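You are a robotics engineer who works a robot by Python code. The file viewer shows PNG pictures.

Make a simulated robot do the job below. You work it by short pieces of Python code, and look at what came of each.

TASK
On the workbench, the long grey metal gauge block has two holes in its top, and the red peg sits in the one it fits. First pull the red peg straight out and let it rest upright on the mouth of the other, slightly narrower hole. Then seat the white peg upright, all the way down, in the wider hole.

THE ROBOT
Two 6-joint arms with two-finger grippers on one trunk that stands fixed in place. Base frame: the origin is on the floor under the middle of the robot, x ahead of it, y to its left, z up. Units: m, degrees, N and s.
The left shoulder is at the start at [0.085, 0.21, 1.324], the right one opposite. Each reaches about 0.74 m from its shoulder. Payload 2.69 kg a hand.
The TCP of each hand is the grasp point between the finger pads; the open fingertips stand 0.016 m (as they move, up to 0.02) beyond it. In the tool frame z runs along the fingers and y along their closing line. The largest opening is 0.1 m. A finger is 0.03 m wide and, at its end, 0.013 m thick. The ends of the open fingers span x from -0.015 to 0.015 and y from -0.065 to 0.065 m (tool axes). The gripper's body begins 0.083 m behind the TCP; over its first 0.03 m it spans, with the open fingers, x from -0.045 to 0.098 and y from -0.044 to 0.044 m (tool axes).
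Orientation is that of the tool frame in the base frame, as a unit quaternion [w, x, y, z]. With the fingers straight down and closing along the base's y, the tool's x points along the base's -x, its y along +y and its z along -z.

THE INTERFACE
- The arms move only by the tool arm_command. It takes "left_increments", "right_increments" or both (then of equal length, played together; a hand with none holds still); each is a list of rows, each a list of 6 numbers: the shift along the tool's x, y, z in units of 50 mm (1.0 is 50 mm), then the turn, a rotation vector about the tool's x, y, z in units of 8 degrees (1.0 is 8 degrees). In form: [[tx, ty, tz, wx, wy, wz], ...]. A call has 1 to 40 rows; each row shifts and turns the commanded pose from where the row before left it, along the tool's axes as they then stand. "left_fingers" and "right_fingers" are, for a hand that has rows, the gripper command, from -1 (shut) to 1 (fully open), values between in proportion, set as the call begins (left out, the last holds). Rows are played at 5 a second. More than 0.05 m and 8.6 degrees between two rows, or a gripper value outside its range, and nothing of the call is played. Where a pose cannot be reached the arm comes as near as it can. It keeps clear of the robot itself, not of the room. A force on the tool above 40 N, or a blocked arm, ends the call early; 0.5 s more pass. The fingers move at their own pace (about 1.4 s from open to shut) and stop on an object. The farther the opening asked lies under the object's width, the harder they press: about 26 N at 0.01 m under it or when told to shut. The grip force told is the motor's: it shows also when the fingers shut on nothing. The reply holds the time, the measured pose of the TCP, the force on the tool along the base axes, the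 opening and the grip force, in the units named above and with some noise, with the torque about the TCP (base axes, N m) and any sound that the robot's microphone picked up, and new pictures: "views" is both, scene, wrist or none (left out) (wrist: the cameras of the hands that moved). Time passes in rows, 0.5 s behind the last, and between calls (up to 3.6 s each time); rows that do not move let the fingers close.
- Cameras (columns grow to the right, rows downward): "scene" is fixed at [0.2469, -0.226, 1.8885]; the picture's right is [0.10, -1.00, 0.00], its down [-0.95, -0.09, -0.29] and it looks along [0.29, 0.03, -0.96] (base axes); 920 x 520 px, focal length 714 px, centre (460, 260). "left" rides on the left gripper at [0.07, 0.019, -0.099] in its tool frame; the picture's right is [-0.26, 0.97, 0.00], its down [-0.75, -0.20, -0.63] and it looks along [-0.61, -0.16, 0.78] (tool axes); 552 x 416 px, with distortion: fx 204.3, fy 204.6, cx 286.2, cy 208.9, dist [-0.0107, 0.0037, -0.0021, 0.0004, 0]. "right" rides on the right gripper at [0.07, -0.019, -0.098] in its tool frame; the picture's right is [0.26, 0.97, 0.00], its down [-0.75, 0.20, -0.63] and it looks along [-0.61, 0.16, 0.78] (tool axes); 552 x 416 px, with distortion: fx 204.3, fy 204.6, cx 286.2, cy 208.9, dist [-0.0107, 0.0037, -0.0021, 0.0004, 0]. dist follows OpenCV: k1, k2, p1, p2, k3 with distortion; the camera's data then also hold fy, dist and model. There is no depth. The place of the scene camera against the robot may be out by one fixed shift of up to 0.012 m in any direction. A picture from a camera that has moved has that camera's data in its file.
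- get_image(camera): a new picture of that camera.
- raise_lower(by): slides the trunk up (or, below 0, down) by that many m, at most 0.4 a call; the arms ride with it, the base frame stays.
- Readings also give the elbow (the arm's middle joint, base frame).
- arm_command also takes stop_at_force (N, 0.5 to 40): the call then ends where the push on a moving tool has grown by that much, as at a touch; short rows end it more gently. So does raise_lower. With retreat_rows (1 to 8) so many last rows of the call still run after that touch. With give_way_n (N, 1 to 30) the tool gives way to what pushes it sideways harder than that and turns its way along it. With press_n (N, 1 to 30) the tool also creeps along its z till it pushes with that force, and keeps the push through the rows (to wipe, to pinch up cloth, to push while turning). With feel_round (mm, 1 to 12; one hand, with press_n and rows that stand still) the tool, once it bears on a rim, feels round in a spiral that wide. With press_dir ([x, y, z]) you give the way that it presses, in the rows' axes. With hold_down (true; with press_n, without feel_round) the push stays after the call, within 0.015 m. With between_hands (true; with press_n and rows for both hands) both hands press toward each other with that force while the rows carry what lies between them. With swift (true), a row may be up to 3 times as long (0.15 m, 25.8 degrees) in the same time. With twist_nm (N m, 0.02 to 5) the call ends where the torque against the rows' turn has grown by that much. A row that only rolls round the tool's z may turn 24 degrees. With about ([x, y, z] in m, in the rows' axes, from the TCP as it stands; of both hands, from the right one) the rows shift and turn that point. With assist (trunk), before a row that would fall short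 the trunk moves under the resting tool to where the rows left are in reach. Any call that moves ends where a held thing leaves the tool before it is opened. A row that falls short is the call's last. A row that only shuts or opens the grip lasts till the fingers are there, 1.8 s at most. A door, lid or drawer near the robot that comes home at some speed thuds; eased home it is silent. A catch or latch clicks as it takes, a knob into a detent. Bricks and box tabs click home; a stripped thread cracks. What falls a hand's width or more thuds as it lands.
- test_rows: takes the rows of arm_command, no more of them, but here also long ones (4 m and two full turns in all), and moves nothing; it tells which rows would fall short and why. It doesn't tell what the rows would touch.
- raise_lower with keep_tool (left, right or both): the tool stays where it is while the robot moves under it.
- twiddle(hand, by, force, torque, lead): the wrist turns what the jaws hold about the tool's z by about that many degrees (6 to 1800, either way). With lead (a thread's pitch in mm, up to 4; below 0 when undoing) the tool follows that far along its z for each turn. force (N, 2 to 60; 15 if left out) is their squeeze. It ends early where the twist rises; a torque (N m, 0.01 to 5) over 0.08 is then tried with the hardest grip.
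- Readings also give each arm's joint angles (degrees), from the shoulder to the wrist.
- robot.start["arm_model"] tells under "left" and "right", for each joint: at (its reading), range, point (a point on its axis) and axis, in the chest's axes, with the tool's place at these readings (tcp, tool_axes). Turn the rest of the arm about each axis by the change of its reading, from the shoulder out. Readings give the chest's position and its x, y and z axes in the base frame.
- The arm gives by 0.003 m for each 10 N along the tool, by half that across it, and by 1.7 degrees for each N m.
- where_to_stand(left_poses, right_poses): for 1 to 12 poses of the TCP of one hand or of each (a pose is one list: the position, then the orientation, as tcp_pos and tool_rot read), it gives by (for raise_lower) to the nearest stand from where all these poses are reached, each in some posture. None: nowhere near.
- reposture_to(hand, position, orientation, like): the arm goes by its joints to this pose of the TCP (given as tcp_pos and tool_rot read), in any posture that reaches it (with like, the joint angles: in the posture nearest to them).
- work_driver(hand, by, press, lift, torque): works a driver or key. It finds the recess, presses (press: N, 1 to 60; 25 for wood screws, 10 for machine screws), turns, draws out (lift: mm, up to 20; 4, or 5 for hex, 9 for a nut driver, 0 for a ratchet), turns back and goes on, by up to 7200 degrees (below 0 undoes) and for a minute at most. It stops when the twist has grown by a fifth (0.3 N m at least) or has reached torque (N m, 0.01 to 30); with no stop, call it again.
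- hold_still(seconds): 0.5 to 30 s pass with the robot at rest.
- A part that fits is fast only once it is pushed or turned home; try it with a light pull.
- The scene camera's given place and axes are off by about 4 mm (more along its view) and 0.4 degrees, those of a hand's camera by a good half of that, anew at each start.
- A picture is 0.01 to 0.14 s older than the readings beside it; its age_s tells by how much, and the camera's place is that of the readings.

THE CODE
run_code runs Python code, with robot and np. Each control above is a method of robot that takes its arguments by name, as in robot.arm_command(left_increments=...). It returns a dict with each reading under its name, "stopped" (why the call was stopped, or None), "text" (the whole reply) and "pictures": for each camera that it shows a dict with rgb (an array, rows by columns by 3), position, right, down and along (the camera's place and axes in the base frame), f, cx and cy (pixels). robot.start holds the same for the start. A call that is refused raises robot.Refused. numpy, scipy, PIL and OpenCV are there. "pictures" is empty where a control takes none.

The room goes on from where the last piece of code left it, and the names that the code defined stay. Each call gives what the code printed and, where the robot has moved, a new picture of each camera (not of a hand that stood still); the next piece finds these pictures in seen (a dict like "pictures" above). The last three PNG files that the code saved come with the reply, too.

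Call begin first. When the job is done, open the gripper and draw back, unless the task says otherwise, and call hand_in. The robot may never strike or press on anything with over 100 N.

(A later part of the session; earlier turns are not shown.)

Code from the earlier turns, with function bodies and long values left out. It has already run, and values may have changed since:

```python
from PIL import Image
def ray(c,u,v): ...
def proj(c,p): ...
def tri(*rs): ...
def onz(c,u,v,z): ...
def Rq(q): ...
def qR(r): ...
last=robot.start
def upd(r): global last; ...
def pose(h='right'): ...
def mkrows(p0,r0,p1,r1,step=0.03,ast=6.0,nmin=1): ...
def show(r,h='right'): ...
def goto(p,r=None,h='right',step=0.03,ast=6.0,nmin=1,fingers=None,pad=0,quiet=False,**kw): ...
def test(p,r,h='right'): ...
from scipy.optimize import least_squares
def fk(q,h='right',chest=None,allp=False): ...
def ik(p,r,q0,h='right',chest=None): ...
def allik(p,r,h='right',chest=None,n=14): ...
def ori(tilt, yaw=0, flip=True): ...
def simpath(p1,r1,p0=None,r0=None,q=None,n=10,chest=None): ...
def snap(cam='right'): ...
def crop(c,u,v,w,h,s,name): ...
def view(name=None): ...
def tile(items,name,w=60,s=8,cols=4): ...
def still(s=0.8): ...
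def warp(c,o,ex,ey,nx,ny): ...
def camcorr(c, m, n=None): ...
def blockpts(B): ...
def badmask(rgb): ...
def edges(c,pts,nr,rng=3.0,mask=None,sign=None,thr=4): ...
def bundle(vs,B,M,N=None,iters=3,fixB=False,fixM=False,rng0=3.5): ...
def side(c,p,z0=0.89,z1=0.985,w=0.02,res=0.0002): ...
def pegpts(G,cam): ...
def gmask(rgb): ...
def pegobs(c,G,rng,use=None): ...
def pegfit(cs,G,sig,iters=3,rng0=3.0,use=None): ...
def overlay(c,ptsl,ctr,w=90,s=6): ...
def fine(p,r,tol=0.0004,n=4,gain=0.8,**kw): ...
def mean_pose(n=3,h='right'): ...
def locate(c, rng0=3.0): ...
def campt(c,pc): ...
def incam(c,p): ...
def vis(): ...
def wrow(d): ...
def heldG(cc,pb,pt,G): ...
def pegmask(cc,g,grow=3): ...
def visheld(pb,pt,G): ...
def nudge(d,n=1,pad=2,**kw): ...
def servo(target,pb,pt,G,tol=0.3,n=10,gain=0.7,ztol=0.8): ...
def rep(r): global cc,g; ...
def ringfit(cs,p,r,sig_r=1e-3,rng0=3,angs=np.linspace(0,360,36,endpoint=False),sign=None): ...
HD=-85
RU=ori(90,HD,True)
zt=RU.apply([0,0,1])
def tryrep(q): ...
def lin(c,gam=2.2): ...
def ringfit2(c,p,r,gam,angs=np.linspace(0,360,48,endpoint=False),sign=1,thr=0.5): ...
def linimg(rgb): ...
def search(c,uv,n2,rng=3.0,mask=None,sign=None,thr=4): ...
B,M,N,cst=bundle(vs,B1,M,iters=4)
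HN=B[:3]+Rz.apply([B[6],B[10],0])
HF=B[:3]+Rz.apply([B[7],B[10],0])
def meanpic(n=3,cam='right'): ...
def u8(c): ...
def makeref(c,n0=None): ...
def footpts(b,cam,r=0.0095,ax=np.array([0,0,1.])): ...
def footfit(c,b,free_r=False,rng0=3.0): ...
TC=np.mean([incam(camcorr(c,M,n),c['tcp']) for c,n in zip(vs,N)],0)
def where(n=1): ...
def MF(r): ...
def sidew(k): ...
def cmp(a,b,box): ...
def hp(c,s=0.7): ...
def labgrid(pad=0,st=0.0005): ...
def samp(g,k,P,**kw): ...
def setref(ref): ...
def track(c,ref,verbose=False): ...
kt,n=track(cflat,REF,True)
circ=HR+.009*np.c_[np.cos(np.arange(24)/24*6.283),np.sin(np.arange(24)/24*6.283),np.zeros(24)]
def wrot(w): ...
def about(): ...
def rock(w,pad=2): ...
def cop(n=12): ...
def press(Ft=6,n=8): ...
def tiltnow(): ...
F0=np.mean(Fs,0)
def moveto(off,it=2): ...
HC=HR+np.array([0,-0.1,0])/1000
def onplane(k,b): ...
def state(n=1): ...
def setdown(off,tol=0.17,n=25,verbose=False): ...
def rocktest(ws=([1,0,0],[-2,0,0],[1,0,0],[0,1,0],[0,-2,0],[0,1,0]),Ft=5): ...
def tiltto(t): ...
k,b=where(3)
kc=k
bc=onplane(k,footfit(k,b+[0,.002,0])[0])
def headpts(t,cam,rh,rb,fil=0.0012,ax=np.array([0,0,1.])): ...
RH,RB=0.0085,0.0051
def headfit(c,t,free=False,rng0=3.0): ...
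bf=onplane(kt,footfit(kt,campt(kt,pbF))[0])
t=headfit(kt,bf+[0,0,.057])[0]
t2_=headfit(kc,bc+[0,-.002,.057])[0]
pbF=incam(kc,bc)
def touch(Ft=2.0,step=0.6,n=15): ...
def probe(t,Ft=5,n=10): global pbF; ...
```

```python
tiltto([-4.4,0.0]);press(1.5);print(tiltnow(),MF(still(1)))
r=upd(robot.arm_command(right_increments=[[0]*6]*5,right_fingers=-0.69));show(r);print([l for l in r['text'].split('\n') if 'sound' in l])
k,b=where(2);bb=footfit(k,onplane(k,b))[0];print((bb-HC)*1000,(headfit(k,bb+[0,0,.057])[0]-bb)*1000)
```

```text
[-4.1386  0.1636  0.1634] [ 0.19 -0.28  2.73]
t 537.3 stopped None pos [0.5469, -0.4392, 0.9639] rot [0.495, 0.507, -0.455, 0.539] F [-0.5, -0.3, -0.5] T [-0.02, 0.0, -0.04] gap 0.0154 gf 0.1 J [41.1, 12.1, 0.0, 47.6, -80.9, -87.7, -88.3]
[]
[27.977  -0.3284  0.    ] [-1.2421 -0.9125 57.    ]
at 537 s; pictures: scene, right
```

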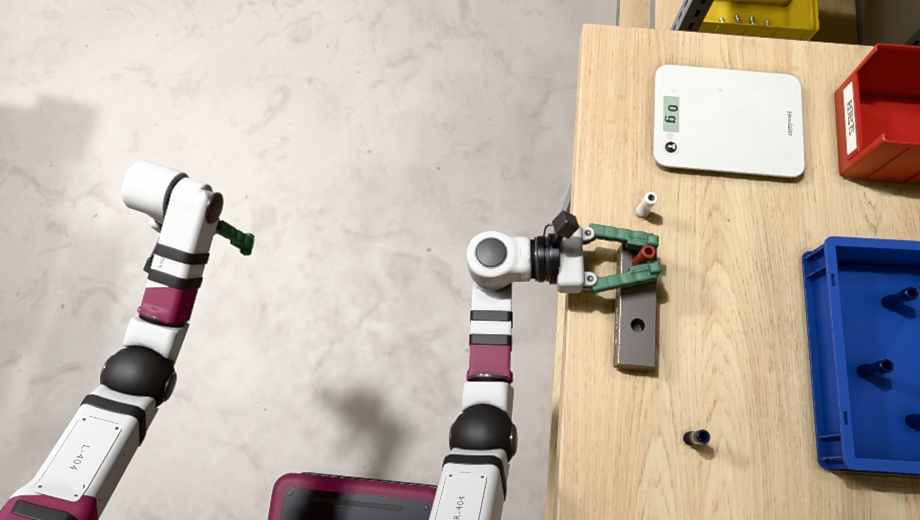

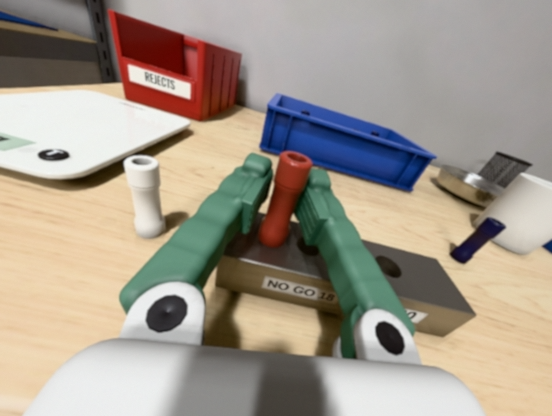

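```python
r=upd(robot.arm_command(right_increments=[[0]*6]*4,right_fingers=-0.35))
k,b=where(3);PF=footfit(k,bb)[0];print((PF-HC)*1000,(headfit(k,PF+[0,0,.057])[0]-PF)*1000)
tgt=PF+[0,0,0.031]-zt*0.002
p0,r0=pose();goto(p0+(tgt-campt(k,TC)),RU,ast=1.5,pad=2)
for i in range(4):
    k,b=where(2);PF=footfit(k,PF)[0];tgt=PF+[0,0,0.031]-zt*0.002
    e=(tgt-campt(k,TC))*1000;print(np.round((PF-HC)*1000,2),'err',np.round(e,2),np.round(tiltnow(),2))
    if abs(e[0])<0.35 and np.abs(e).max()<1.2:break
    nudge(e*.7)
kfree,_=where(4);PF=footfit(kfree,PF)[0];TF=headfit(kfree,PF+[0,0,.057])[0];print((PF-HC)*1000,(TF-PF)*1000)
Sfree=meanpic(4,'scene')
Image.fromarray(overlay(u8(kfree),[(footpts(PF,kfree['position'])[0],(0,255,255)),(headpts(TF,kfree['position'],RH,RB)[0],(255,255,0)),(circ,(255,255,0))],PF+[0,0,.028],w=130,s=7)).save('a.png')
tile([(u8(Sfree),643,258)],'b.png',w=70,s=10,cols=1)
```

```text
[26.619  -0.2726  0.    ] [ 0.2515 -0.3187 57.    ]
t 539.8 stopped None pos [0.5444, -0.4353, 0.9637] rot [0.48, 0.522, -0.476, 0.52] F [0.5, 0.3, 0.8] T [-0.03, -0.01, -0.04] gap 0.0328 gf 0.1 J [41.5, 11.7, 0.0, 50.7, -77.0, -89.0, -91.5]
[26.65 -0.14  0.  ] err [ 0.67 -0.03  0.38] [-0.13  0.34 -0.07]
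[26.74 -0.53  0.  ] err [0.22 0.34 0.28] [-0.12  0.22 -0.19]
[26.7256 -0.401   0.    ] [ 0.4725  0.979  57.    ]
at 541 s; pictures: scene, right, a.png, b.png
```

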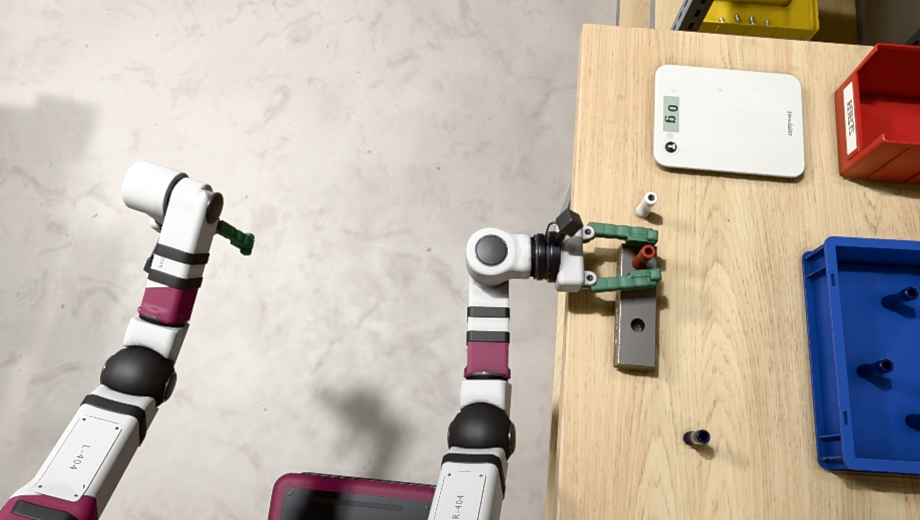

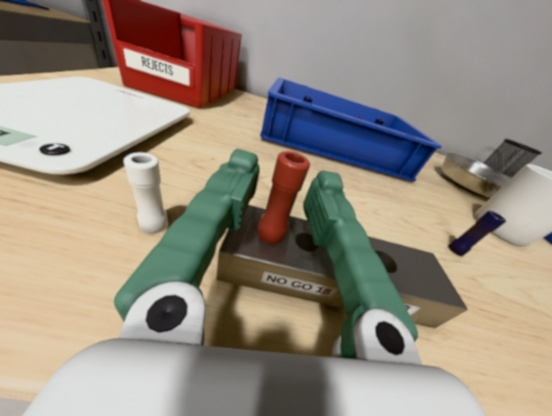

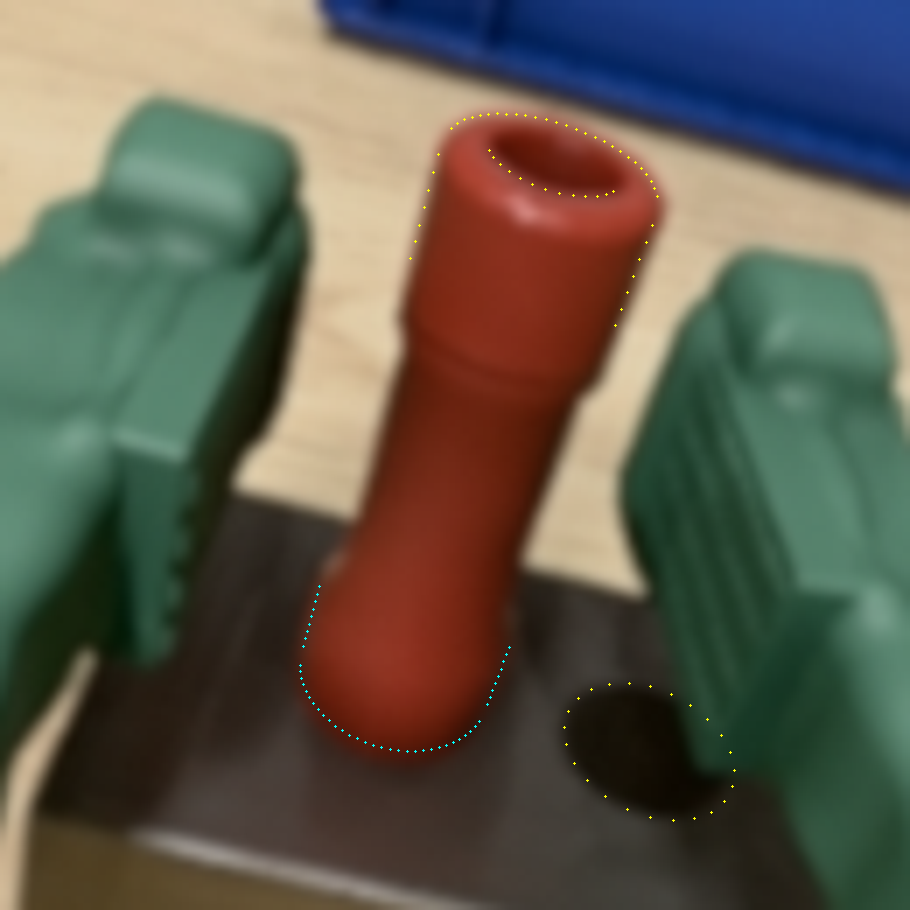

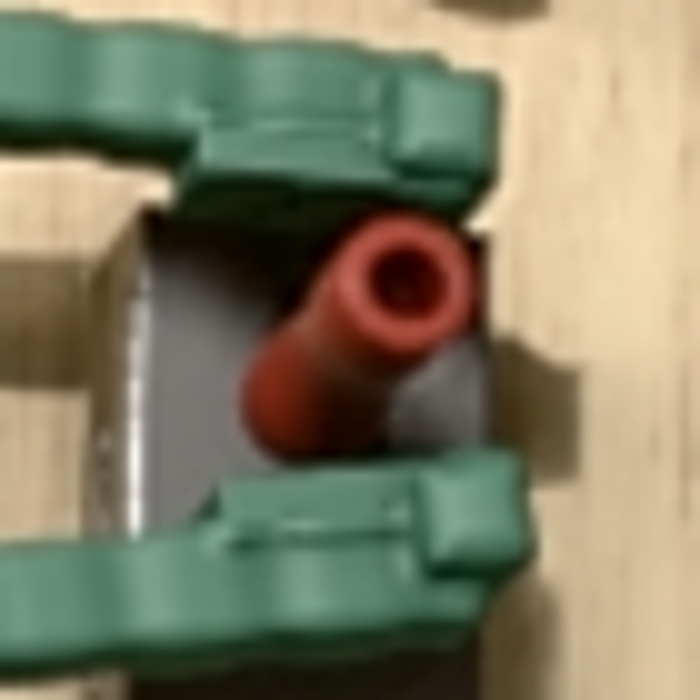

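```python
r=upd(robot.arm_command(right_increments=[[0]*6]*3,right_fingers=0.3))
pfree,rfree=pose()
goto(pfree-zt*0.045+[0,0,0.01],RU,step=0.008,quiet=True)
goto(pfree-zt*0.045+[0,0,0.065],RU,step=0.012,quiet=True)
q=last['right_joint angles']
for tl in (60,45,35):
    for p in ([PF[0]-.01,PF[1]+.0,1.025],[PF[0]-.05,PF[1]-.02,1.025]):
        print(tl,p,*[np.round(x,2) for x in ik(np.array(p),ori(tl,HD),q)])
test([PF[0]-.01,PF[1],1.025],ori(40,HD))
```

```text
60 [np.float64(0.5360843302432577), np.float64(-0.439443507136012), 1.025] [  52.67   18.79    0.     70.07  -44.46 -109.05 -115.82] 0.0
60 [np.float64(0.49608433024325777), np.float64(-0.459443507136012), 1.025] [  46.01   22.48    0.     83.42  -42.7  -113.59 -121.13] 0.0
45 [np.float64(0.5360843302432577), np.float64(-0.439443507136012), 1.025] [  57.72   23.45    0.     67.35  -28.36 -115.   -114.09] 1.14
45 [np.float64(0.49608433024325777), np.float64(-0.459443507136012), 1.025] [  49.48   26.25    0.     78.98  -29.59 -115.   -117.19] 3.24
35 [np.float64(0.5360843302432577), np.float64(-0.439443507136012), 1.025] [  64.11   27.07    0.     56.84  -16.69 -115.   -111.03] 2.65
35 [np.float64(0.49608433024325777), np.float64(-0.459443507136012), 1.025] [  56.25   30.22    0.     67.42  -17.31 -115.   -113.55] 5.2
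right hand would fall short: row 8, 9 (row 8: joint 5 at its end (1 is at the shoulder); short by 0.005 m and 6.0 degrees; the last pose is in reach with the trunk moved by 0.1 m; with assist the robot looks for a place from which the rows are in reach)
at 545 s; pictures: scene, right
```

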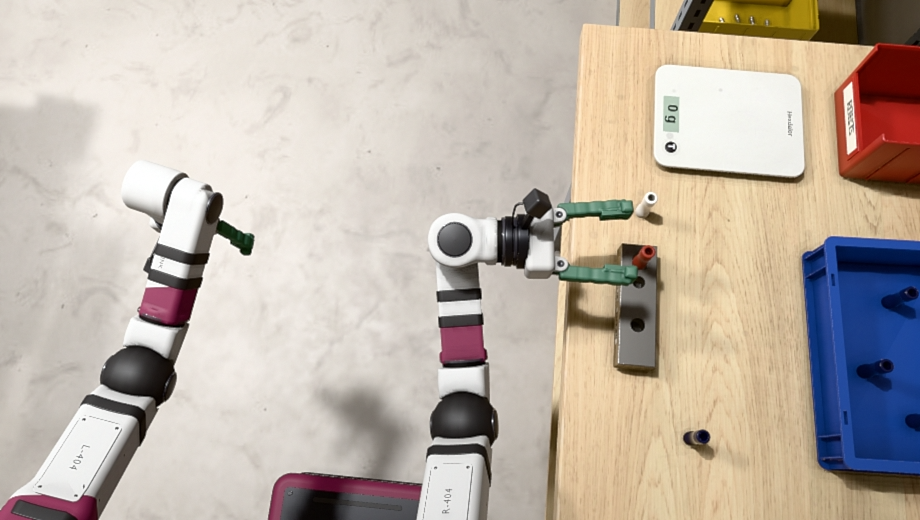

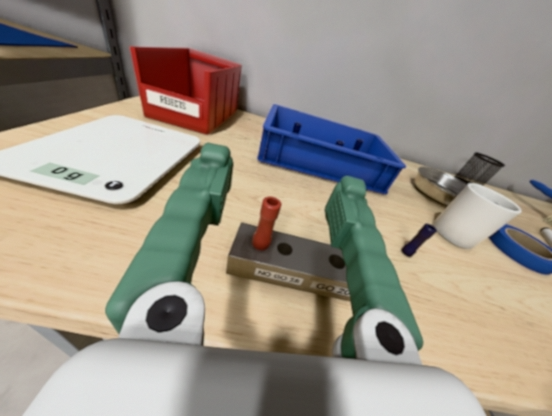

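```python
R60=ori(62,HD)
goto([0.535,-0.44,1.035],R60,step=0.012,fingers=1.0,pad=2,stop_at_force=4)
W1=[]
def wv():
    still();W1.append(meanpic(3))
wv()
goto([0.535,-0.485,1.03],R60,step=0.012,pad=1,stop_at_force=4);wv()
goto([0.505,-0.485,1.03],R60,step=0.012,pad=1,stop_at_force=4);wv()
goto([0.465,-0.475,1.03],ori(66,HD),step=0.012,pad=3,fingers=-0.9,stop_at_force=4);wv()
Image.fromarray(np.vstack([np.hstack([u8(c)['rgb'] for c in W1[:2]]),np.hstack([u8(c)['rgb'] for c in W1[2:]])])).save('a.png')
```

```text
t 547.6 stopped None pos [0.5354, -0.4397, 1.0335] rot [0.347, 0.635, -0.578, 0.377] F [-0.4, -0.2, 0.4] T [0.0, 0.02, 0.0] gap 0.0995 gf 0.1 J [52.7, 18.8, 0.0, 70.9, -46.2, -108.8, -117.3]
t 550.9 stopped None pos [0.5324, -0.4848, 1.0308] rot [0.348, 0.631, -0.58, 0.38] F [0.6, -0.7, -0.3] T [0.05, 0.0, -0.02] gap 0.0995 gf 0.0 J [51.1, 24.7, 0.0, 69.1, -40.7, -105.1, -116.0]
t 553.3 stopped None pos [0.5055, -0.4855, 1.0301] rot [0.347, 0.632, -0.58, 0.38] F [0.2, 0.0, -0.4] T [-0.01, -0.01, -0.03] gap 0.0995 gf 0.0 J [46.4, 25.8, 0.0, 79.1, -40.5, -109.3, -119.4]
t 556.5 stopped None pos [0.4655, -0.4748, 1.0294] rot [0.364, 0.62, -0.565, 0.404] F [-0.2, 0.3, -0.7] T [-0.01, 0.03, 0.02] gap 0.0052 gf 0.1 J [39.3, 24.2, 0.0, 92.7, -46.8, -112.3, -124.5]
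at 557 s; pictures: scene, right, a.png
```

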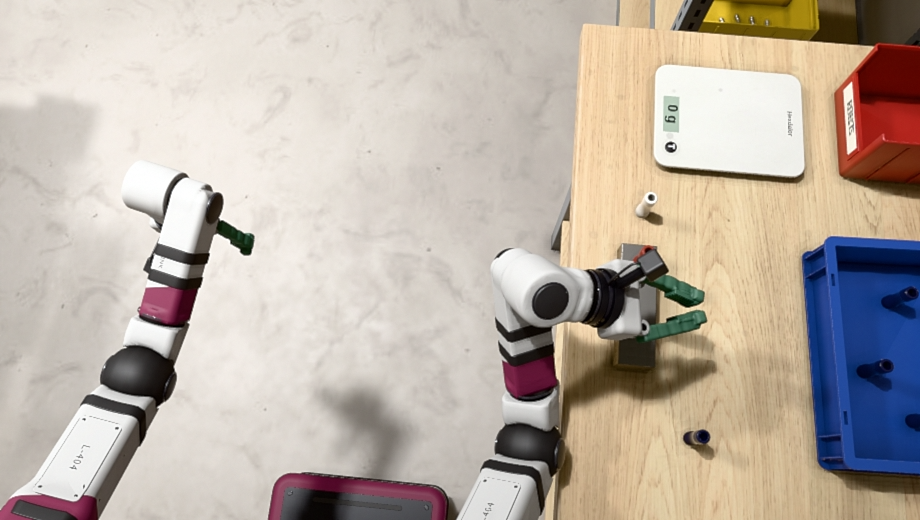

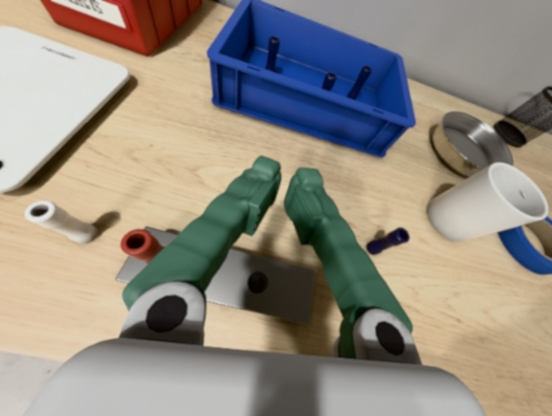

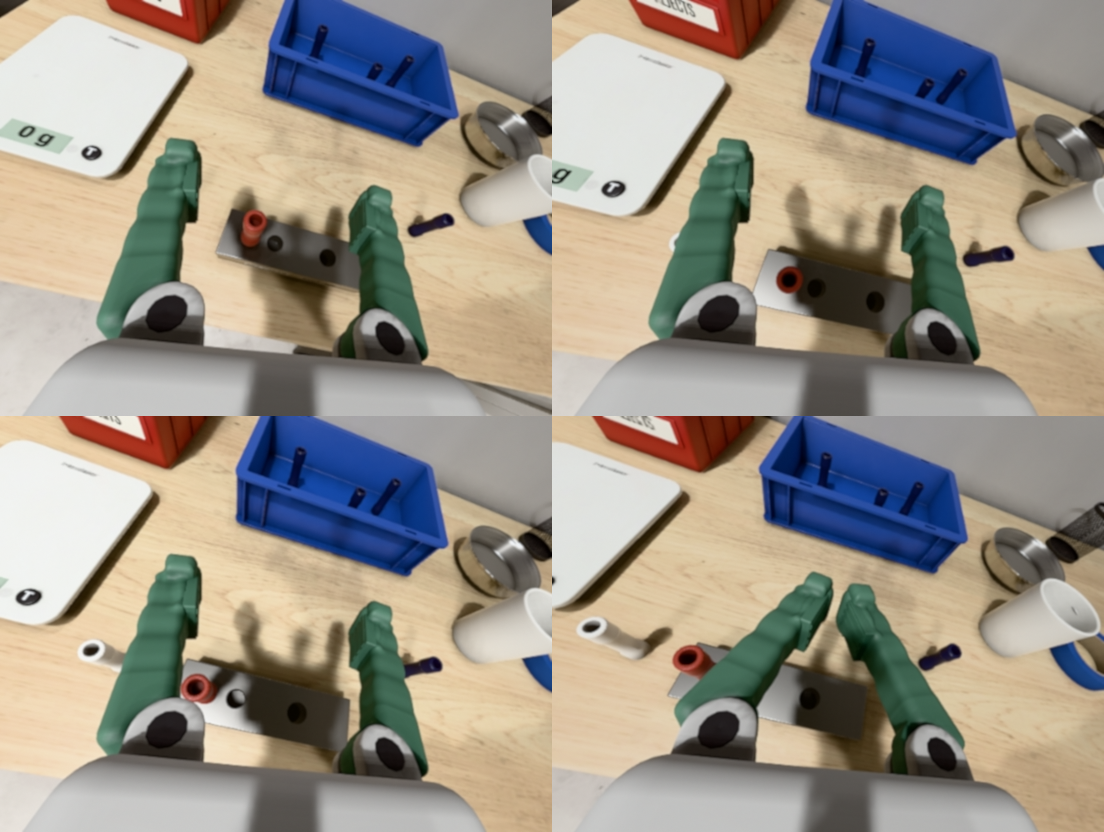

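```python
def locate2(c,n=None):
    n=np.zeros(6) if n is None else n;pts,nr,lab=blockpts(B);mk=badmask(c['rgb'])|c.get('mask',False)
    for it in range(5):
        e,n2,ok=edges(camcorr(c,M,n),pts,nr,(4.5,3,2,1.5,1.5)[it],mk,np.where(lab>=4,1,0))
        def f(x):
            r=((proj(camcorr(c,M,x),pts)-e)*n2).sum(1)[ok]/0.4
            return np.r_[np.sign(r)*np.sqrt(np.log1p(r*r)),x[:3]/.0015,x[3:]/.002]
        n=least_squares(f,n,x_scale=1e-3).x
    return camcorr(c,M,n),n
KW=[];ims=[]
for c in W1[:3]:
    k,n=locate2(c);KW.append(k)
    hf=ringfit2(k,HF,.00895,1);hn=ringfit2(k,HN,.0099,1)
    tp=PF+[0,0,.057]
    bo=ringfit2(k,tp,.0051,1);bo=ringfit2(k,np.r_[bo[:2],tp[2]],.0051,1)
    ou=ringfit2(k,np.r_[bo[:2],tp[2]-.0006],.0087,1,sign=0)
    print('n',np.round(n[:3]*1000,1),np.round(np.degrees(n[3:]),2),'cam',np.round((k['position']-PF)*1000),'hf',np.round((hf[:2]-HF[:2])*1000,2),'hn',np.round((hn[:2]-HN[:2])*1000,2))
    print('   bore-hole',np.round((bo[:2]-hf[:2])*1000,2),round(bo[2]*1000,2),'outer-hole',np.round((ou[:2]-hf[:2])*1000,2),round(ou[2]*1000,2),'foot-hole',np.round((footfit(k,PF)[0][:2]-hf[:2])*1000,2))
    cs_=np.c_[np.cos(np.arange(24)/24*6.283),np.sin(np.arange(24)/24*6.283),np.zeros(24)]
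    ims.append(overlay(u8(k),[(np.r_[bo[:2],tp[2]]+bo[2]*cs_,(0,255,255)),(np.r_[ou[:2],tp[2]-.0006]+ou[2]*cs_,(0,255,0)),(blockpts(B)[0],(255,255,0))],PF+[-.01,0,.02],w=80,s=8))
print('level view said',(PF-HC)[:2]*1000)
Image.fromarray(np.hstack(ims)).save('a.png')
```

```text
n [ 0.2 -0.4  1.1] [-0.04  0.02  0.03] cam [ -1.  55. 208.] hf [-0.11 -0.06] hn [ 0.15 -0.11]
   bore-hole [26.24  1.67] 5.39 outer-hole [26.2   1.07] 8.47 foot-hole [26.18  0.29]
n [ 0.5 -0.7  1.1] [0.02 0.02 0.05] cam [ -2.  11. 205.] hf [-0.18 -0.12] hn [ 0.05 -0.16]
code47:12: RuntimeWarning: invalid value encountered in arccos
  a0=np.arccos(r/Dh)
   bore-hole [26.17  1.6 ] 5.34 outer-hole [26.2   1.57] 8.77 foot-hole [26.55  1.09]
n [ 0.1 -0.3 -0.3] [ 0.04 -0.1   0.01] cam [-29.  10. 204.] hf [-0.13 -0.16] hn [ 0.21 -0.17]
   bore-hole [26.3   1.87] 5.57 outer-hole [26.72  1.24] 8.4 foot-hole [26.35  1.1 ]
level view said [26.7256 -0.401 ]
at 557 s; pictures: a.png
```

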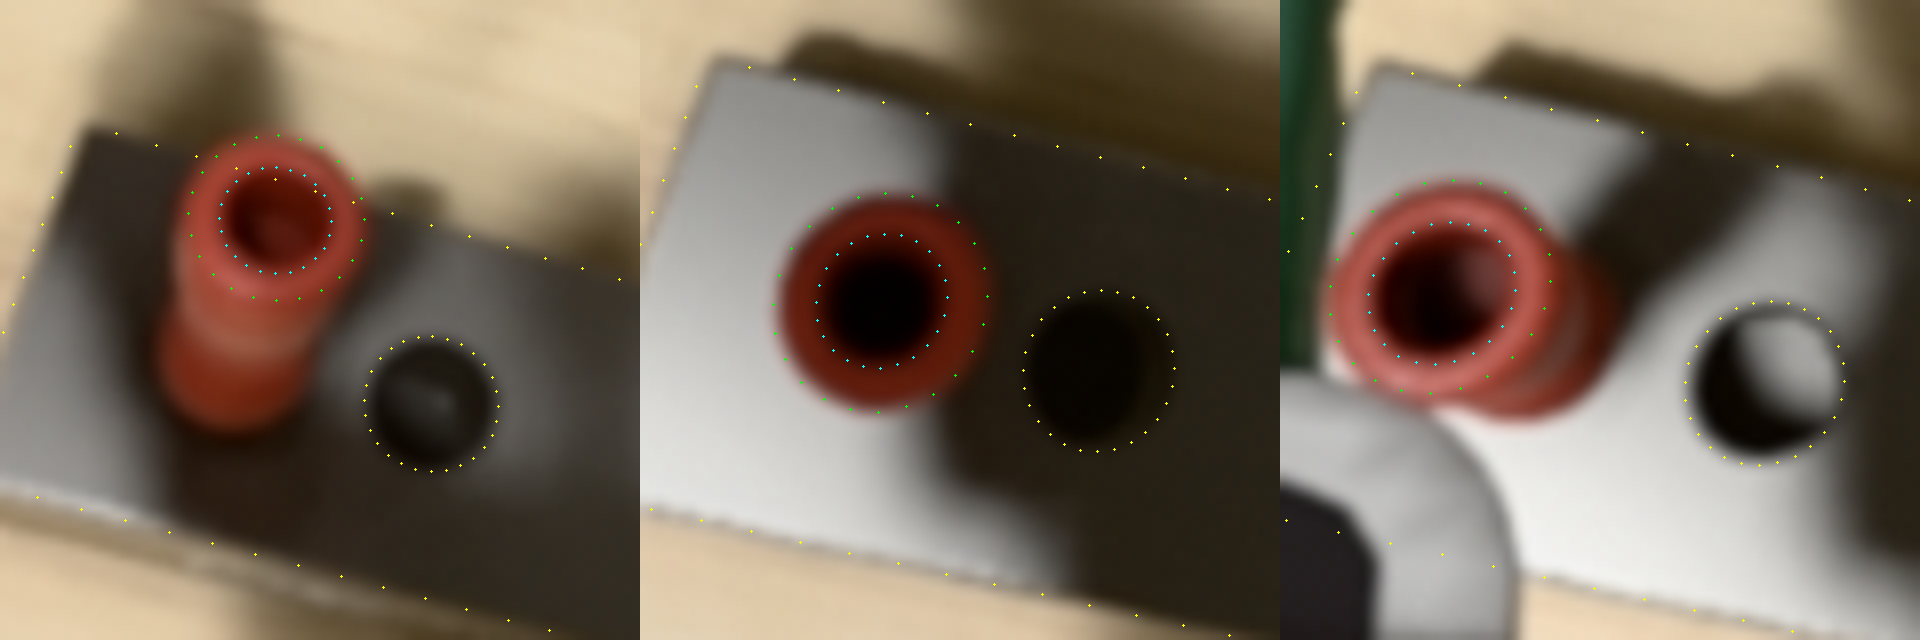

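```python
q=last['right_joint angles']
for hd,tl,p in ((-60,72,[0.535,-0.43,1.03]),(-45,75,[0.54,-0.42,1.03]),(-30,78,[0.55,-0.41,1.03]),(-105,75,[0.53,-0.42,1.03])):
    qq,e=ik(np.array(p),ori(tl,hd),q);pts=fk(qq,allp=True)[2];print(hd,np.round(qq),round(e,2),'elbow',pts[3],'wrist',pts[5])
```

```text
-60 [  37.   17.    0.   97.  -44.  -92. -133.] 0.0 elbow [ 0.2755 -0.2727  0.9178] wrist [ 0.4375 -0.2611  1.0933]
-45 [  30.   19.    0.  108.  -34.  -83. -140.] 0.0 elbow [ 0.2462 -0.2901  0.8989] wrist [ 0.4   -0.28   1.083]
-30 [  23.   25.    0.  115.  -19.  -73. -144.] 0.0 elbow [ 0.216  -0.3225  0.8924] wrist [ 0.3763 -0.3097  1.0726]
-105 [  62.   14.    0.   38.  -61. -112.  -94.] 0.0 elbow [ 0.3525 -0.2291  1.0173] wrist [ 0.5812 -0.2287  1.083 ]
at 557 s; pictures: none, as the robot has not moved
```

```python
print(last['right_elbow'])
goto([0.50,-0.43,1.035],ori(72,-75),step=0.012,fingers=1.0,stop_at_force=4,quiet=True)
goto([0.535,-0.43,1.03],ori(72,-60),step=0.012,pad=1,stop_at_force=4);print(last['right_elbow']);wv()
goto([0.52,-0.445,1.03],ori(68,-62),step=0.012,pad=1,stop_at_force=4);print(last['right_elbow']);wv()
goto([0.54,-0.36,1.03],RU,step=0.012,pad=1,stop_at_force=4);wv()
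S5=meanpic(5,'scene')
print('peg moved?',cmp(Sfree,S5,(640,243,658,262)))
ims=[]
for c in W1[4:]:
    k,n=locate2(c);KW.append(k)
    hf=ringfit2(k,HF,.00895,1)
    tp=PF+[0,.001,.0565]
    bo=ringfit2(k,tp,.0053,1);bo=ringfit2(k,np.r_[bo[:2],tp[2]],.0053,1)
    ff=footfit(k,PF+[0,.001,0]);ff2=footfit(k,PF+[0,.001,0],True)
    print('n',np.round(n[:3]*1000,1),np.round(np.degrees(n[3:]),2),'cam',np.round((k['position']-PF)*1000),'hf',np.round((hf[:2]-HF[:2])*1000,2))
    print('   bore-hole',np.round((bo[:2]-hf[:2])*1000,2),round(bo[2]*1000,2),'foot-hole',np.round((ff[0][:2]-hf[:2])*1000,2),np.round((ff2[0][:2]-hf[:2])*1000,2),ff2[1])
    ims.append(overlay(u8(k),[(np.r_[bo[:2],tp[2]]+bo[2]*cs_,(0,255,255)),(footpts(ff[0],k['position'])[0],(0,255,0)),(blockpts(B)[0],(255,255,0))],PF+[-.008,0,.02],w=90,s=7))
Image.fromarray(np.hstack(ims)).save('a.png')
tile([(u8(S5),640,265)],'b.png',w=60,s=14,cols=1)
```

```text
[0.2844, -0.3059, 0.9392]
t 561.8 stopped None pos [0.5351, -0.4295, 1.0298] rot [0.292, 0.701, -0.402, 0.512] F [0.0, -0.1, 0.3] T [0.0, 0.02, 0.0] gap 0.0998 gf 0.1 J [36.7, 16.9, 0.0, 97.3, -44.2, -91.4, -133.4]
[0.2759, -0.2753, 0.919]
t 563.9 stopped None pos [0.519, -0.446, 1.0292] rot [0.289, 0.709, -0.427, 0.481] F [0.5, -0.2, 0.2] T [-0.03, -0.05, 0.0] gap 0.0998 gf 0.0 J [36.7, 20.8, 0.0, 99.7, -39.2, -97.9, -133.8]
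[0.2731, -0.2888, 0.9229]
t 568.6 stopped None pos [0.5404, -0.3589, 1.032] rot [0.477, 0.524, -0.478, 0.519] F [0.9, -0.3, -0.2] T [0.01, 0.0, 0.0] gap 0.0998 gf 0.1 J [46.9, 3.9, 0.0, 60.8, -83.3, -96.7, -105.7]
Traceback (most recent call last):
  File "code66", line 8, in <module>
    print('peg moved?',cmp(Sfree,S5,(640,243,658,262)))
                       ~~~^^^^^^^^^^^^^^^^^^^^^^^^^^^^
  File "code50", line 7, in cmp
    _,w=cv2.findTransformECC(A,Bb,w,cv2.MOTION_TRANSLATION,(3,100,1e-6),None,1);return w[:,2]
        ~~~~~~~~~~~~~~~~~~~~^^^^^^^^^^^^^^^^^^^^^^^^^^^^^^^^^^^^^^^^^^^^^^^^^^^
cv2.error: OpenCV(4.12.0) /io/opencv/modules/video/src/ecc.cpp:589: error: (-7:Iterations do not converge) The algorithm stopped before its convergence. The correlation is going to be minimized. Images may be uncorrelated or non-overlapped in function 'findTransformECC'
at 569 s; pictures: scene, right
```

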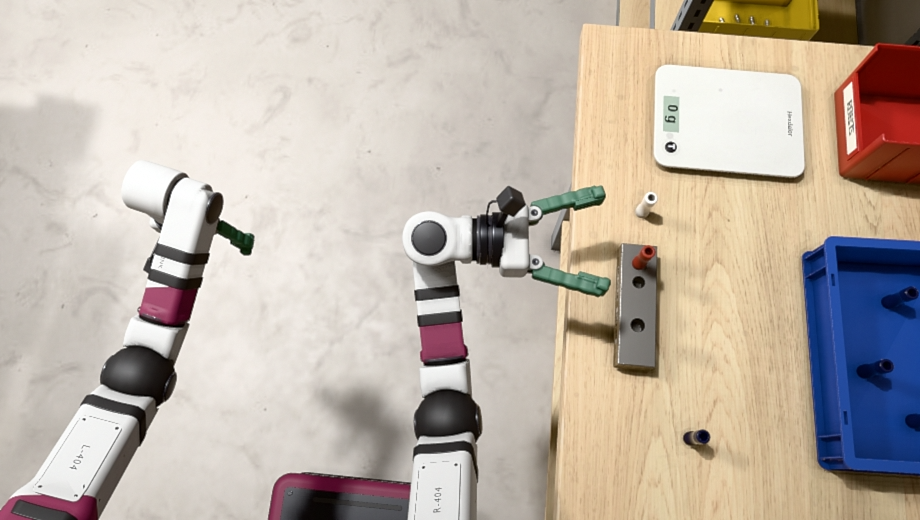

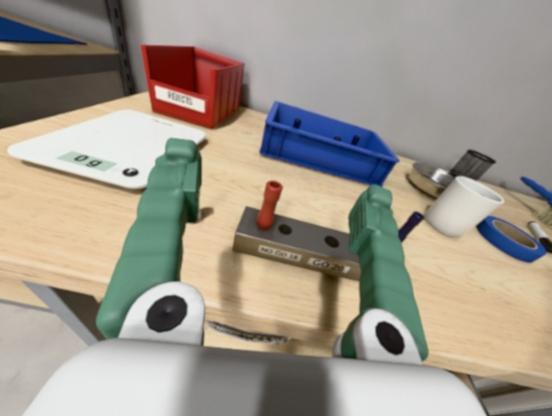

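```python
ims=[]
for c in W1[4:]:
    k,n=locate2(c);KW.append(k)
    hf=ringfit2(k,HF,.00895,1)
    tp=PF+[0,.001,.0565]
    bo=ringfit2(k,tp,.0053,1);bo=ringfit2(k,np.r_[bo[:2],tp[2]],.0053,1)
    ff=footfit(k,PF+[0,.001,0]);ff2=footfit(k,PF+[0,.001,0],True)
    print('n',np.round(n[:3]*1000,1),np.round(np.degrees(n[3:]),2),'cam',np.round((k['position']-PF)*1000),'hf',np.round((hf[:2]-HF[:2])*1000,2))
    print('   bore-hole',np.round((bo[:2]-hf[:2])*1000,2),round(bo[2]*1000,2),'foot-hole',np.round((ff[0][:2]-hf[:2])*1000,2),np.round((ff2[0][:2]-hf[:2])*1000,2),ff2[1])
    ims.append(overlay(u8(k),[(np.r_[bo[:2],tp[2]]+bo[2]*cs_,(0,255,255)),(footpts(ff[0],k['position'])[0],(0,255,0)),(blockpts(B)[0],(255,255,0))],PF+[-.008,0,.02],w=90,s=7))
Image.fromarray(np.hstack(ims)).save('a.png')
# scene camera: shift it so that the holes fit
def scn(S):
    o=dict(S);o['position']=np.array(S['position'])+SOFF;return o
SOFF=np.zeros(3)
SOFF=(HF-onz(S5,638.7,282.1,HF[2])+HN-onz(S5,637.7,325,HN[2]))/2
for it in range(2):
    ks=scn(S5);hf=ringfit2(ks,HF,.009,1);hn=ringfit2(ks,HN,.01,1);print((hf-np.r_[HF[:2],0])*1000,(hn-np.r_[HN[:2],0])*1000)
    SOFF[:2]-=hf[:2]-HF[:2]
ks=scn(S5);print('SOFF',SOFF)
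ff=footfit(ks,PF+[0,.001,0],rng0=1.5);ff2=footfit(ks,PF+[0,.001,0],True,rng0=1.5);print('foot',(ff[0]-HF)*1000,(ff2[0]-HF)*1000,ff2[1])
for Sx in (S5,Sfree):
    bo=ringfit2(scn(Sx),tp,.0053,1);print('bore',(bo[:2]-HF[:2])*1000,bo[2]*1000)
Image.fromarray(overlay(u8(ks),[(np.r_[bo[:2],tp[2]]+bo[2]*cs_,(0,255,255)),(footpts(ff[0],ks['position'])[0],(0,255,0)),(blockpts(B)[0],(255,255,0))],PF+[-.008,0,.02],w=60,s=15)).save('b.png')
```

```text
n [-0.6 -1.9  0.6] [ 0.   -0.08  0.05] cam [-34.  80. 195.] hf [0.   0.05]
   bore-hole [26.43  0.85] 5.4 foot-hole [26.04  0.5 ] [27.58  1.6 ] 0.007768173958989278
n [ 1.2 -0.9  1.2] [-0.01 -0.03  0.14] cam [-44.  59. 198.] hf [-0.01 -0.04]
   bore-hole [26.26  1.08] 5.28 foot-hole [26.14  0.94] [26.7   2.97] 0.007551300236349495
n [ 0.4 -1.6  0.9] [ 0.1  -0.01 -0.07] cam [  1. 180. 169.] hf [0.06 0.35]
   bore-hole [26.48 -1.86] 6.71 foot-hole [ 26.37 -25.28] [26.53 -7.66] 0.00895219070789738
[0.8408 0.6679 8.9263] [0.0937 0.6091 9.9109]
[-0.001   0.0038  8.9273] [-0.746  -0.0625  9.915 ]
SOFF [-0.0068  0.0078  0.    ]
foot [26.6945  0.8473  0.    ] [26.6368  0.9371  0.    ] 0.009410902804595507
bore [27.1117  1.1203] 5.2890790597182695
bore [27.1813  1.1022] 5.323392095633747
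at 569 s; pictures: a.png, b.png
```

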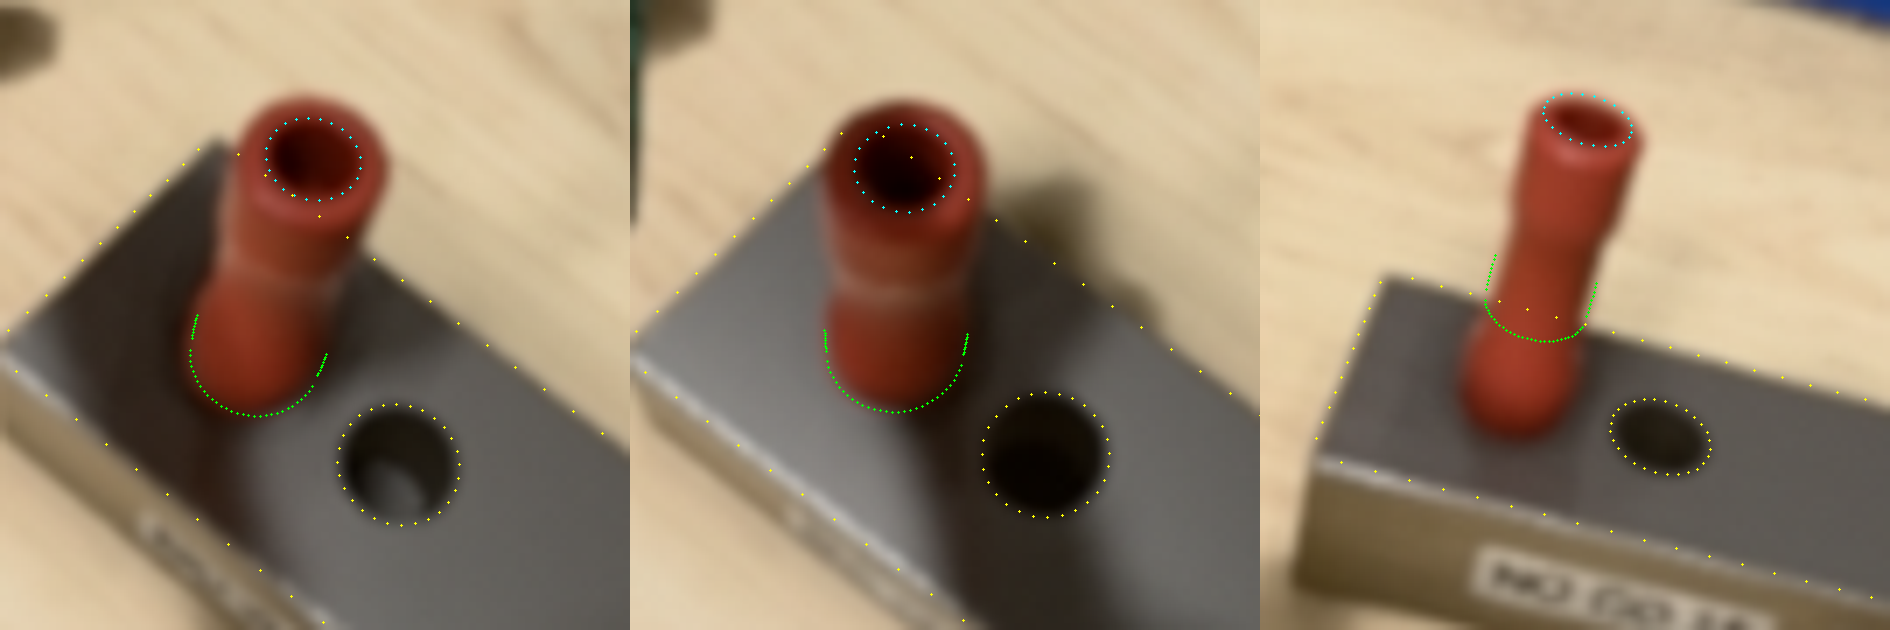

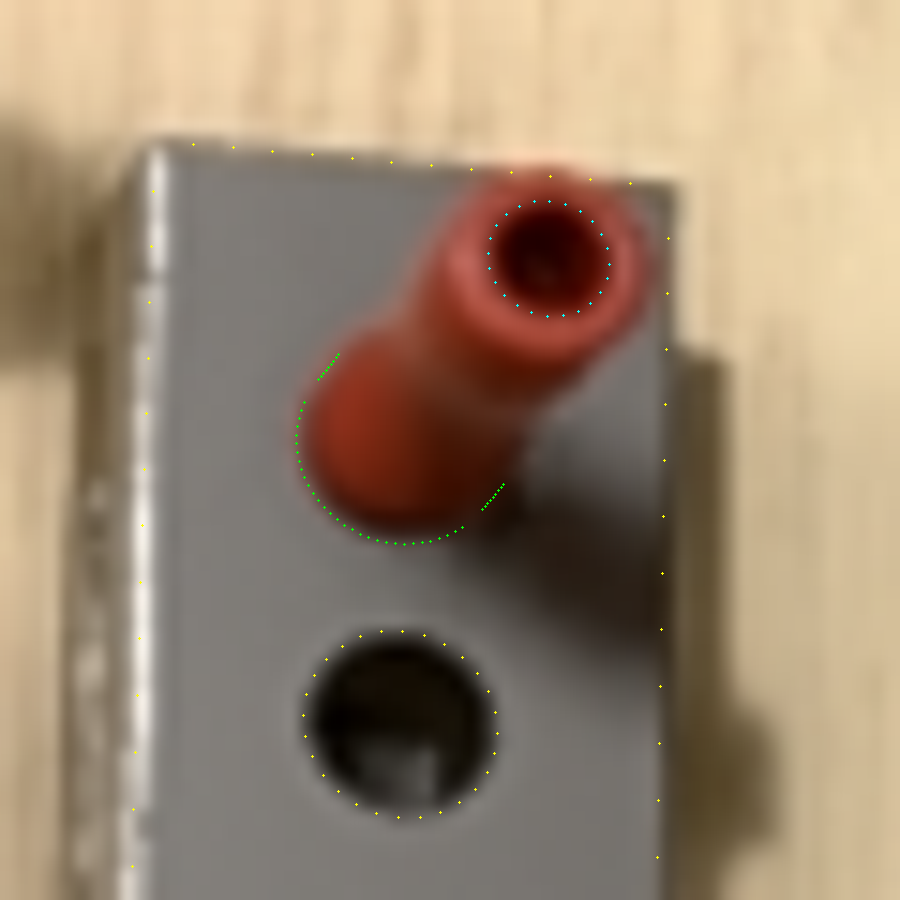

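```python
PT=HC+np.array([26.3,1.1,0])/1000
tgt=PT+[0,0,0.031]-zt*0.003
goto(tgt-zt*0.05+[0,0,0.03],RU,step=0.012,fingers=-0.2,quiet=True)
goto(tgt-zt*0.04,RU,step=0.008,quiet=True,stop_at_force=4)
goto(tgt-zt*0.004,RU,step=0.005,pad=2,stop_at_force=3)
for i in range(6):
    k,b=where(2)
    e=(tgt-campt(k,TC))*1000;print('err',np.round(e,2),np.round(tiltnow(),2))
    if abs(e[0])<0.3 and np.abs(e).max()<1.0:break
    nudge(e*.7)
def ring(n=3):
    s=scn(meanpic(n,'scene'));return s
def ringpos(s,guess):
    t=np.r_[guess[:2],HC[2]+.0565];bo=ringfit2(s,t,.0053,1);bo=ringfit2(s,np.r_[bo[:2],t[2]],.0053,1);return bo[:2]
s0=ring();r0_=ringpos(s0,PT);k0,_=where(4)
r=upd(robot.arm_command(right_increments=[[0]*6]*4,right_fingers=-0.64))
r=upd(robot.arm_command(right_increments=[[0]*6]*5,right_fingers=-0.82));show(r);print(MF(r))
s1=ring();r1_=ringpos(s1,PT);k1,_=where(4)
print('ring',(r0_-HF[:2])*1000,(r1_-HF[:2])*1000)
print('foot',(footfit(k0,PF)[0]-HC)*1000,(footfit(k1,PF)[0]-HC)*1000)
print('tcp',(campt(k0,TC)-HC)*1000,(campt(k1,TC)-HC)*1000,tiltnow())
```

```text
t 574.9 stopped None pos [0.5451, -0.4305, 0.964] rot [0.478, 0.521, -0.478, 0.521] F [0.1, 0.0, 0.0] T [0.02, -0.02, -0.01] gap 0.0399 gf 0.0 J [41.6, 11.0, 0.0, 51.0, -77.4, -89.6, -91.6]
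err [ 0.21 -3.39 -0.28] [-0.   -0.   -0.07]
err [-0.17 -1.48  0.09] [ 0.11  0.12 -0.07]
err [ 0.25 -0.28  0.42] [0.1  0.23 0.04]
t 579.5 stopped None pos [0.5454, -0.4341, 0.9644] rot [0.475, 0.52, -0.48, 0.523] F [-0.5, 0.7, 0.7] T [0.0, -0.01, -0.03] gap 0.011 gf 5.5 J [41.7, 11.4, 0.0, 50.7, -77.1, -89.3, -91.0]
[-0.01 -0.07  0.25]
ring [27.2019  1.1062] [26.6195  4.0064]
foot [26.6833 -0.3399  0.    ] [27.1226  0.2318  0.    ]
tcp [25.786   4.3733 30.598 ] [26.2844  4.2752 31.4663] [ 0.1345 -0.4529  0.0438]
at 580 s; pictures: scene, right
```

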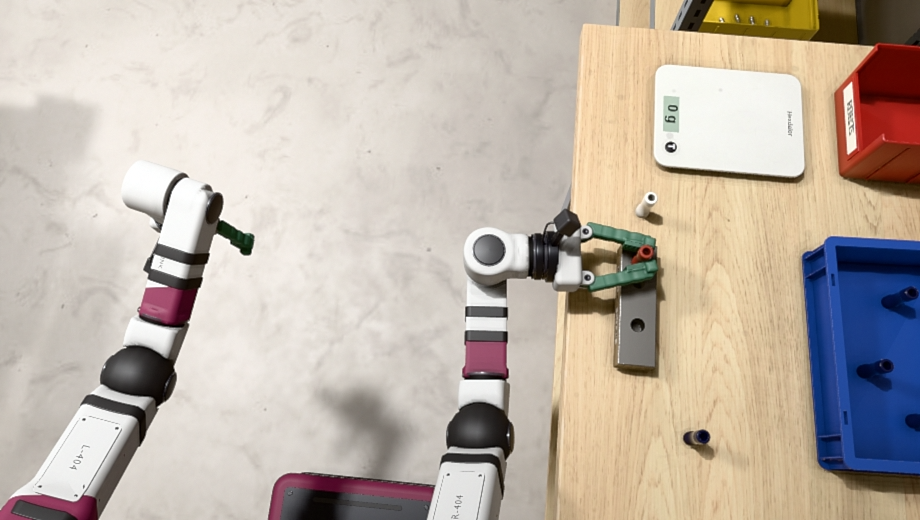

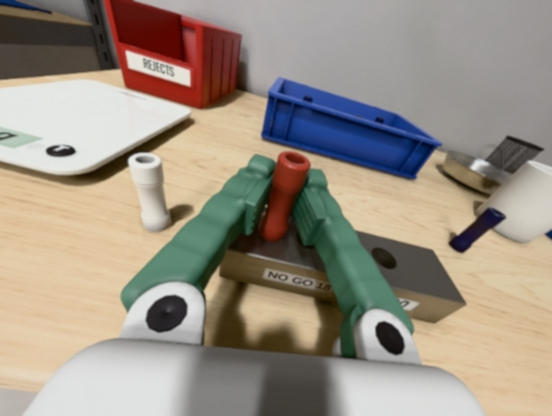

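```python
def fing(gap,n=5): return upd(robot.arm_command(right_increments=[[0]*6]*n,right_fingers=gap/0.05-1))
def look(tag=''):
    s=ring();rp=ringpos(s,np.r_[RPL,0]);k,_=where(3)
    f=footfit(k,np.r_[rp+[-.0005,-.0015],HC[2]])[0]
    print(tag,'ring',np.round((rp-HF[:2])*1000,2),'foot',np.round((f-HC)[:2]*1000,2),'tcp',np.round((campt(k,TC)-HC)*1000,2),'tilt',np.round(tiltnow(),2),'gap',last['right_finger_gap'],last['right_finger_force'])
    return s,rp,k,f
RPL=r0_+[0,.001]
fing(0.017);look('open')
nudge([0,-4,0],n=2);s0,r0_,k0,f0=look('moved')
```

```text
open ring [27.18  1.78] foot [27.12  0.46] tcp [26.08  4.17 31.16] tilt [ 0.13 -0.45  0.04] gap 0.0167 0.0
moved ring [27.2   1.78] foot [28.53  0.18] tcp [25.78  0.28 30.89] tilt [ 0.01 -0.34  0.04] gap 0.0167 0.0
at 582 s; pictures: scene, right
```

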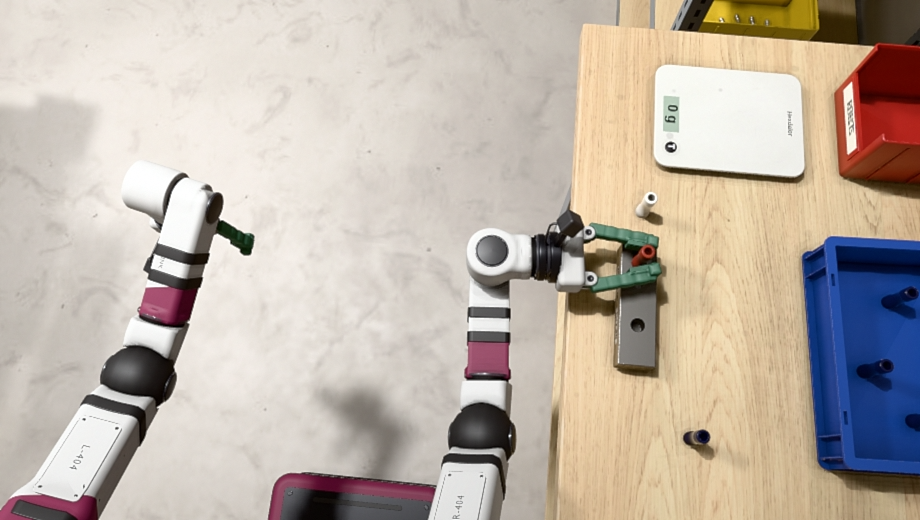

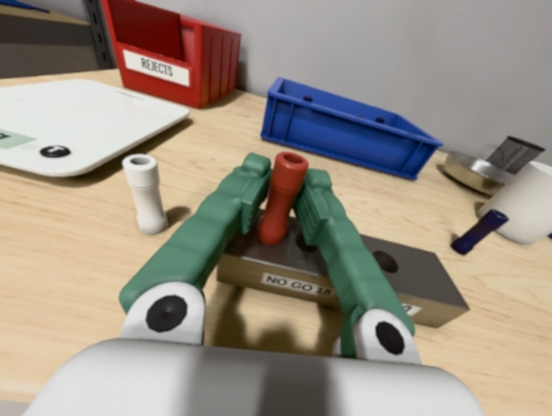

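```python
nudge([0.4,0,0]);look('centred')
fing(0.0135);look('13.5')
fing(0.0100);look('10')
fing(0.0065);s1,r1_,k1,f1=look('6.5');print(MF(last))
```

```text
centred ring [27.19  1.79] foot [27.02  0.57] tcp [25.78  0.37 30.81] tilt [ 0.07 -0.4  -0.13] gap 0.0167 0.0
13.5 ring [27.15  1.71] foot [27.13  0.28] tcp [26.21  0.32 31.38] tilt [ 0.01 -0.23 -0.07] gap 0.0135 0.0
10 ring [26.72  2.02] foot [27.06  0.49] tcp [26.59  0.29 31.15] tilt [ 0.07 -0.28 -0.01] gap 0.0102 0.4
6.5 ring [25.61  1.77] foot [26.61  0.49] tcp [25.72  0.05 30.95] tilt [ 0.12 -0.22 -0.19] gap 0.0102 5.8
[ 0.06 -0.17  0.79]
at 587 s; pictures: scene, right
```

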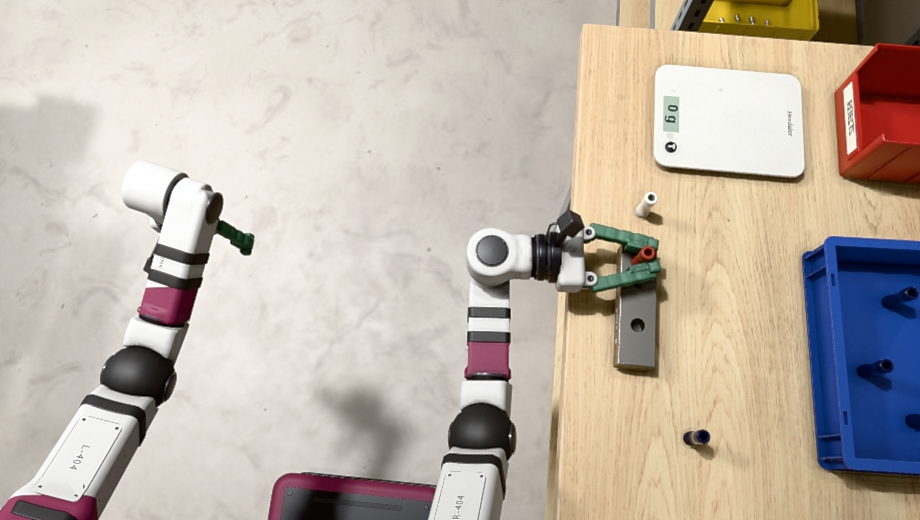

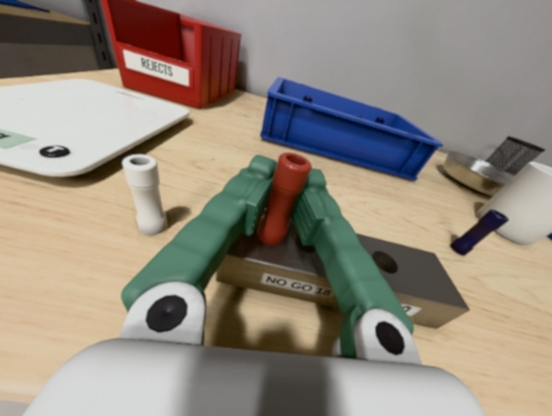

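```python
tilt_g=tiltnow()
ftrue=np.r_[HC[0]+0.0258,HC[1]+0.00177,HC[2]]
pbF=incam(k1,ftrue)
ttrue=np.r_[r1_[0]-0.0009,r1_[1]+(HC[1]-HF[1]),HC[2]+.0565];ptF=incam(k1,ttrue)
print('ring true',(ttrue-HC)*1000,'headfit',(headfit(k1,ttrue)[0]-HC)*1000,'free headfit',(headfit(k0,ttrue)[0]-HC)*1000)
nudge([0,0,22],n=6);moveto([0,0,22],1)
k,b=where(4);fb=footfit(k,b)[0];print('foot pred',(b-HC)*1000,'fit',(fb-HC)*1000,'head pred',(campt(k,ptF)-HC)*1000,'fit',(headfit(k,campt(k,ptF))[0]-HC)*1000)
print('hole',(ringfit2(k,HC,.00895,1)-np.r_[HC[:2],0])*1000,tiltnow(),last['right_finger_gap'],last['right_finger_force'])
Image.fromarray(overlay(u8(k),[(footpts(b,k['position'])[0],(0,255,255)),(footpts(fb,k['position'])[0],(0,255,0)),(headpts(campt(k,ptF),k['position'],RH,RB)[0],(255,255,0))],b+[0,0,.028],w=130,s=8)).save('a.png')
```

```text
ring true [24.7195  1.7731 56.5   ] headfit [24.768  -0.7653 56.5   ] free headfit [27.0761 -0.7284 56.5   ]
foot pred [-0.2598  0.4303 23.1353] fit [ 0.2219 -0.2461 23.1353] head pred [-1.504   0.4427 79.632 ] fit [-0.801  -3.0455 79.632 ]
hole [-0.0053  0.0875  8.9521] [ 0.1295 -0.3385 -0.0707] 0.0102 6.0
at 590 s; pictures: scene, right, a.png
```

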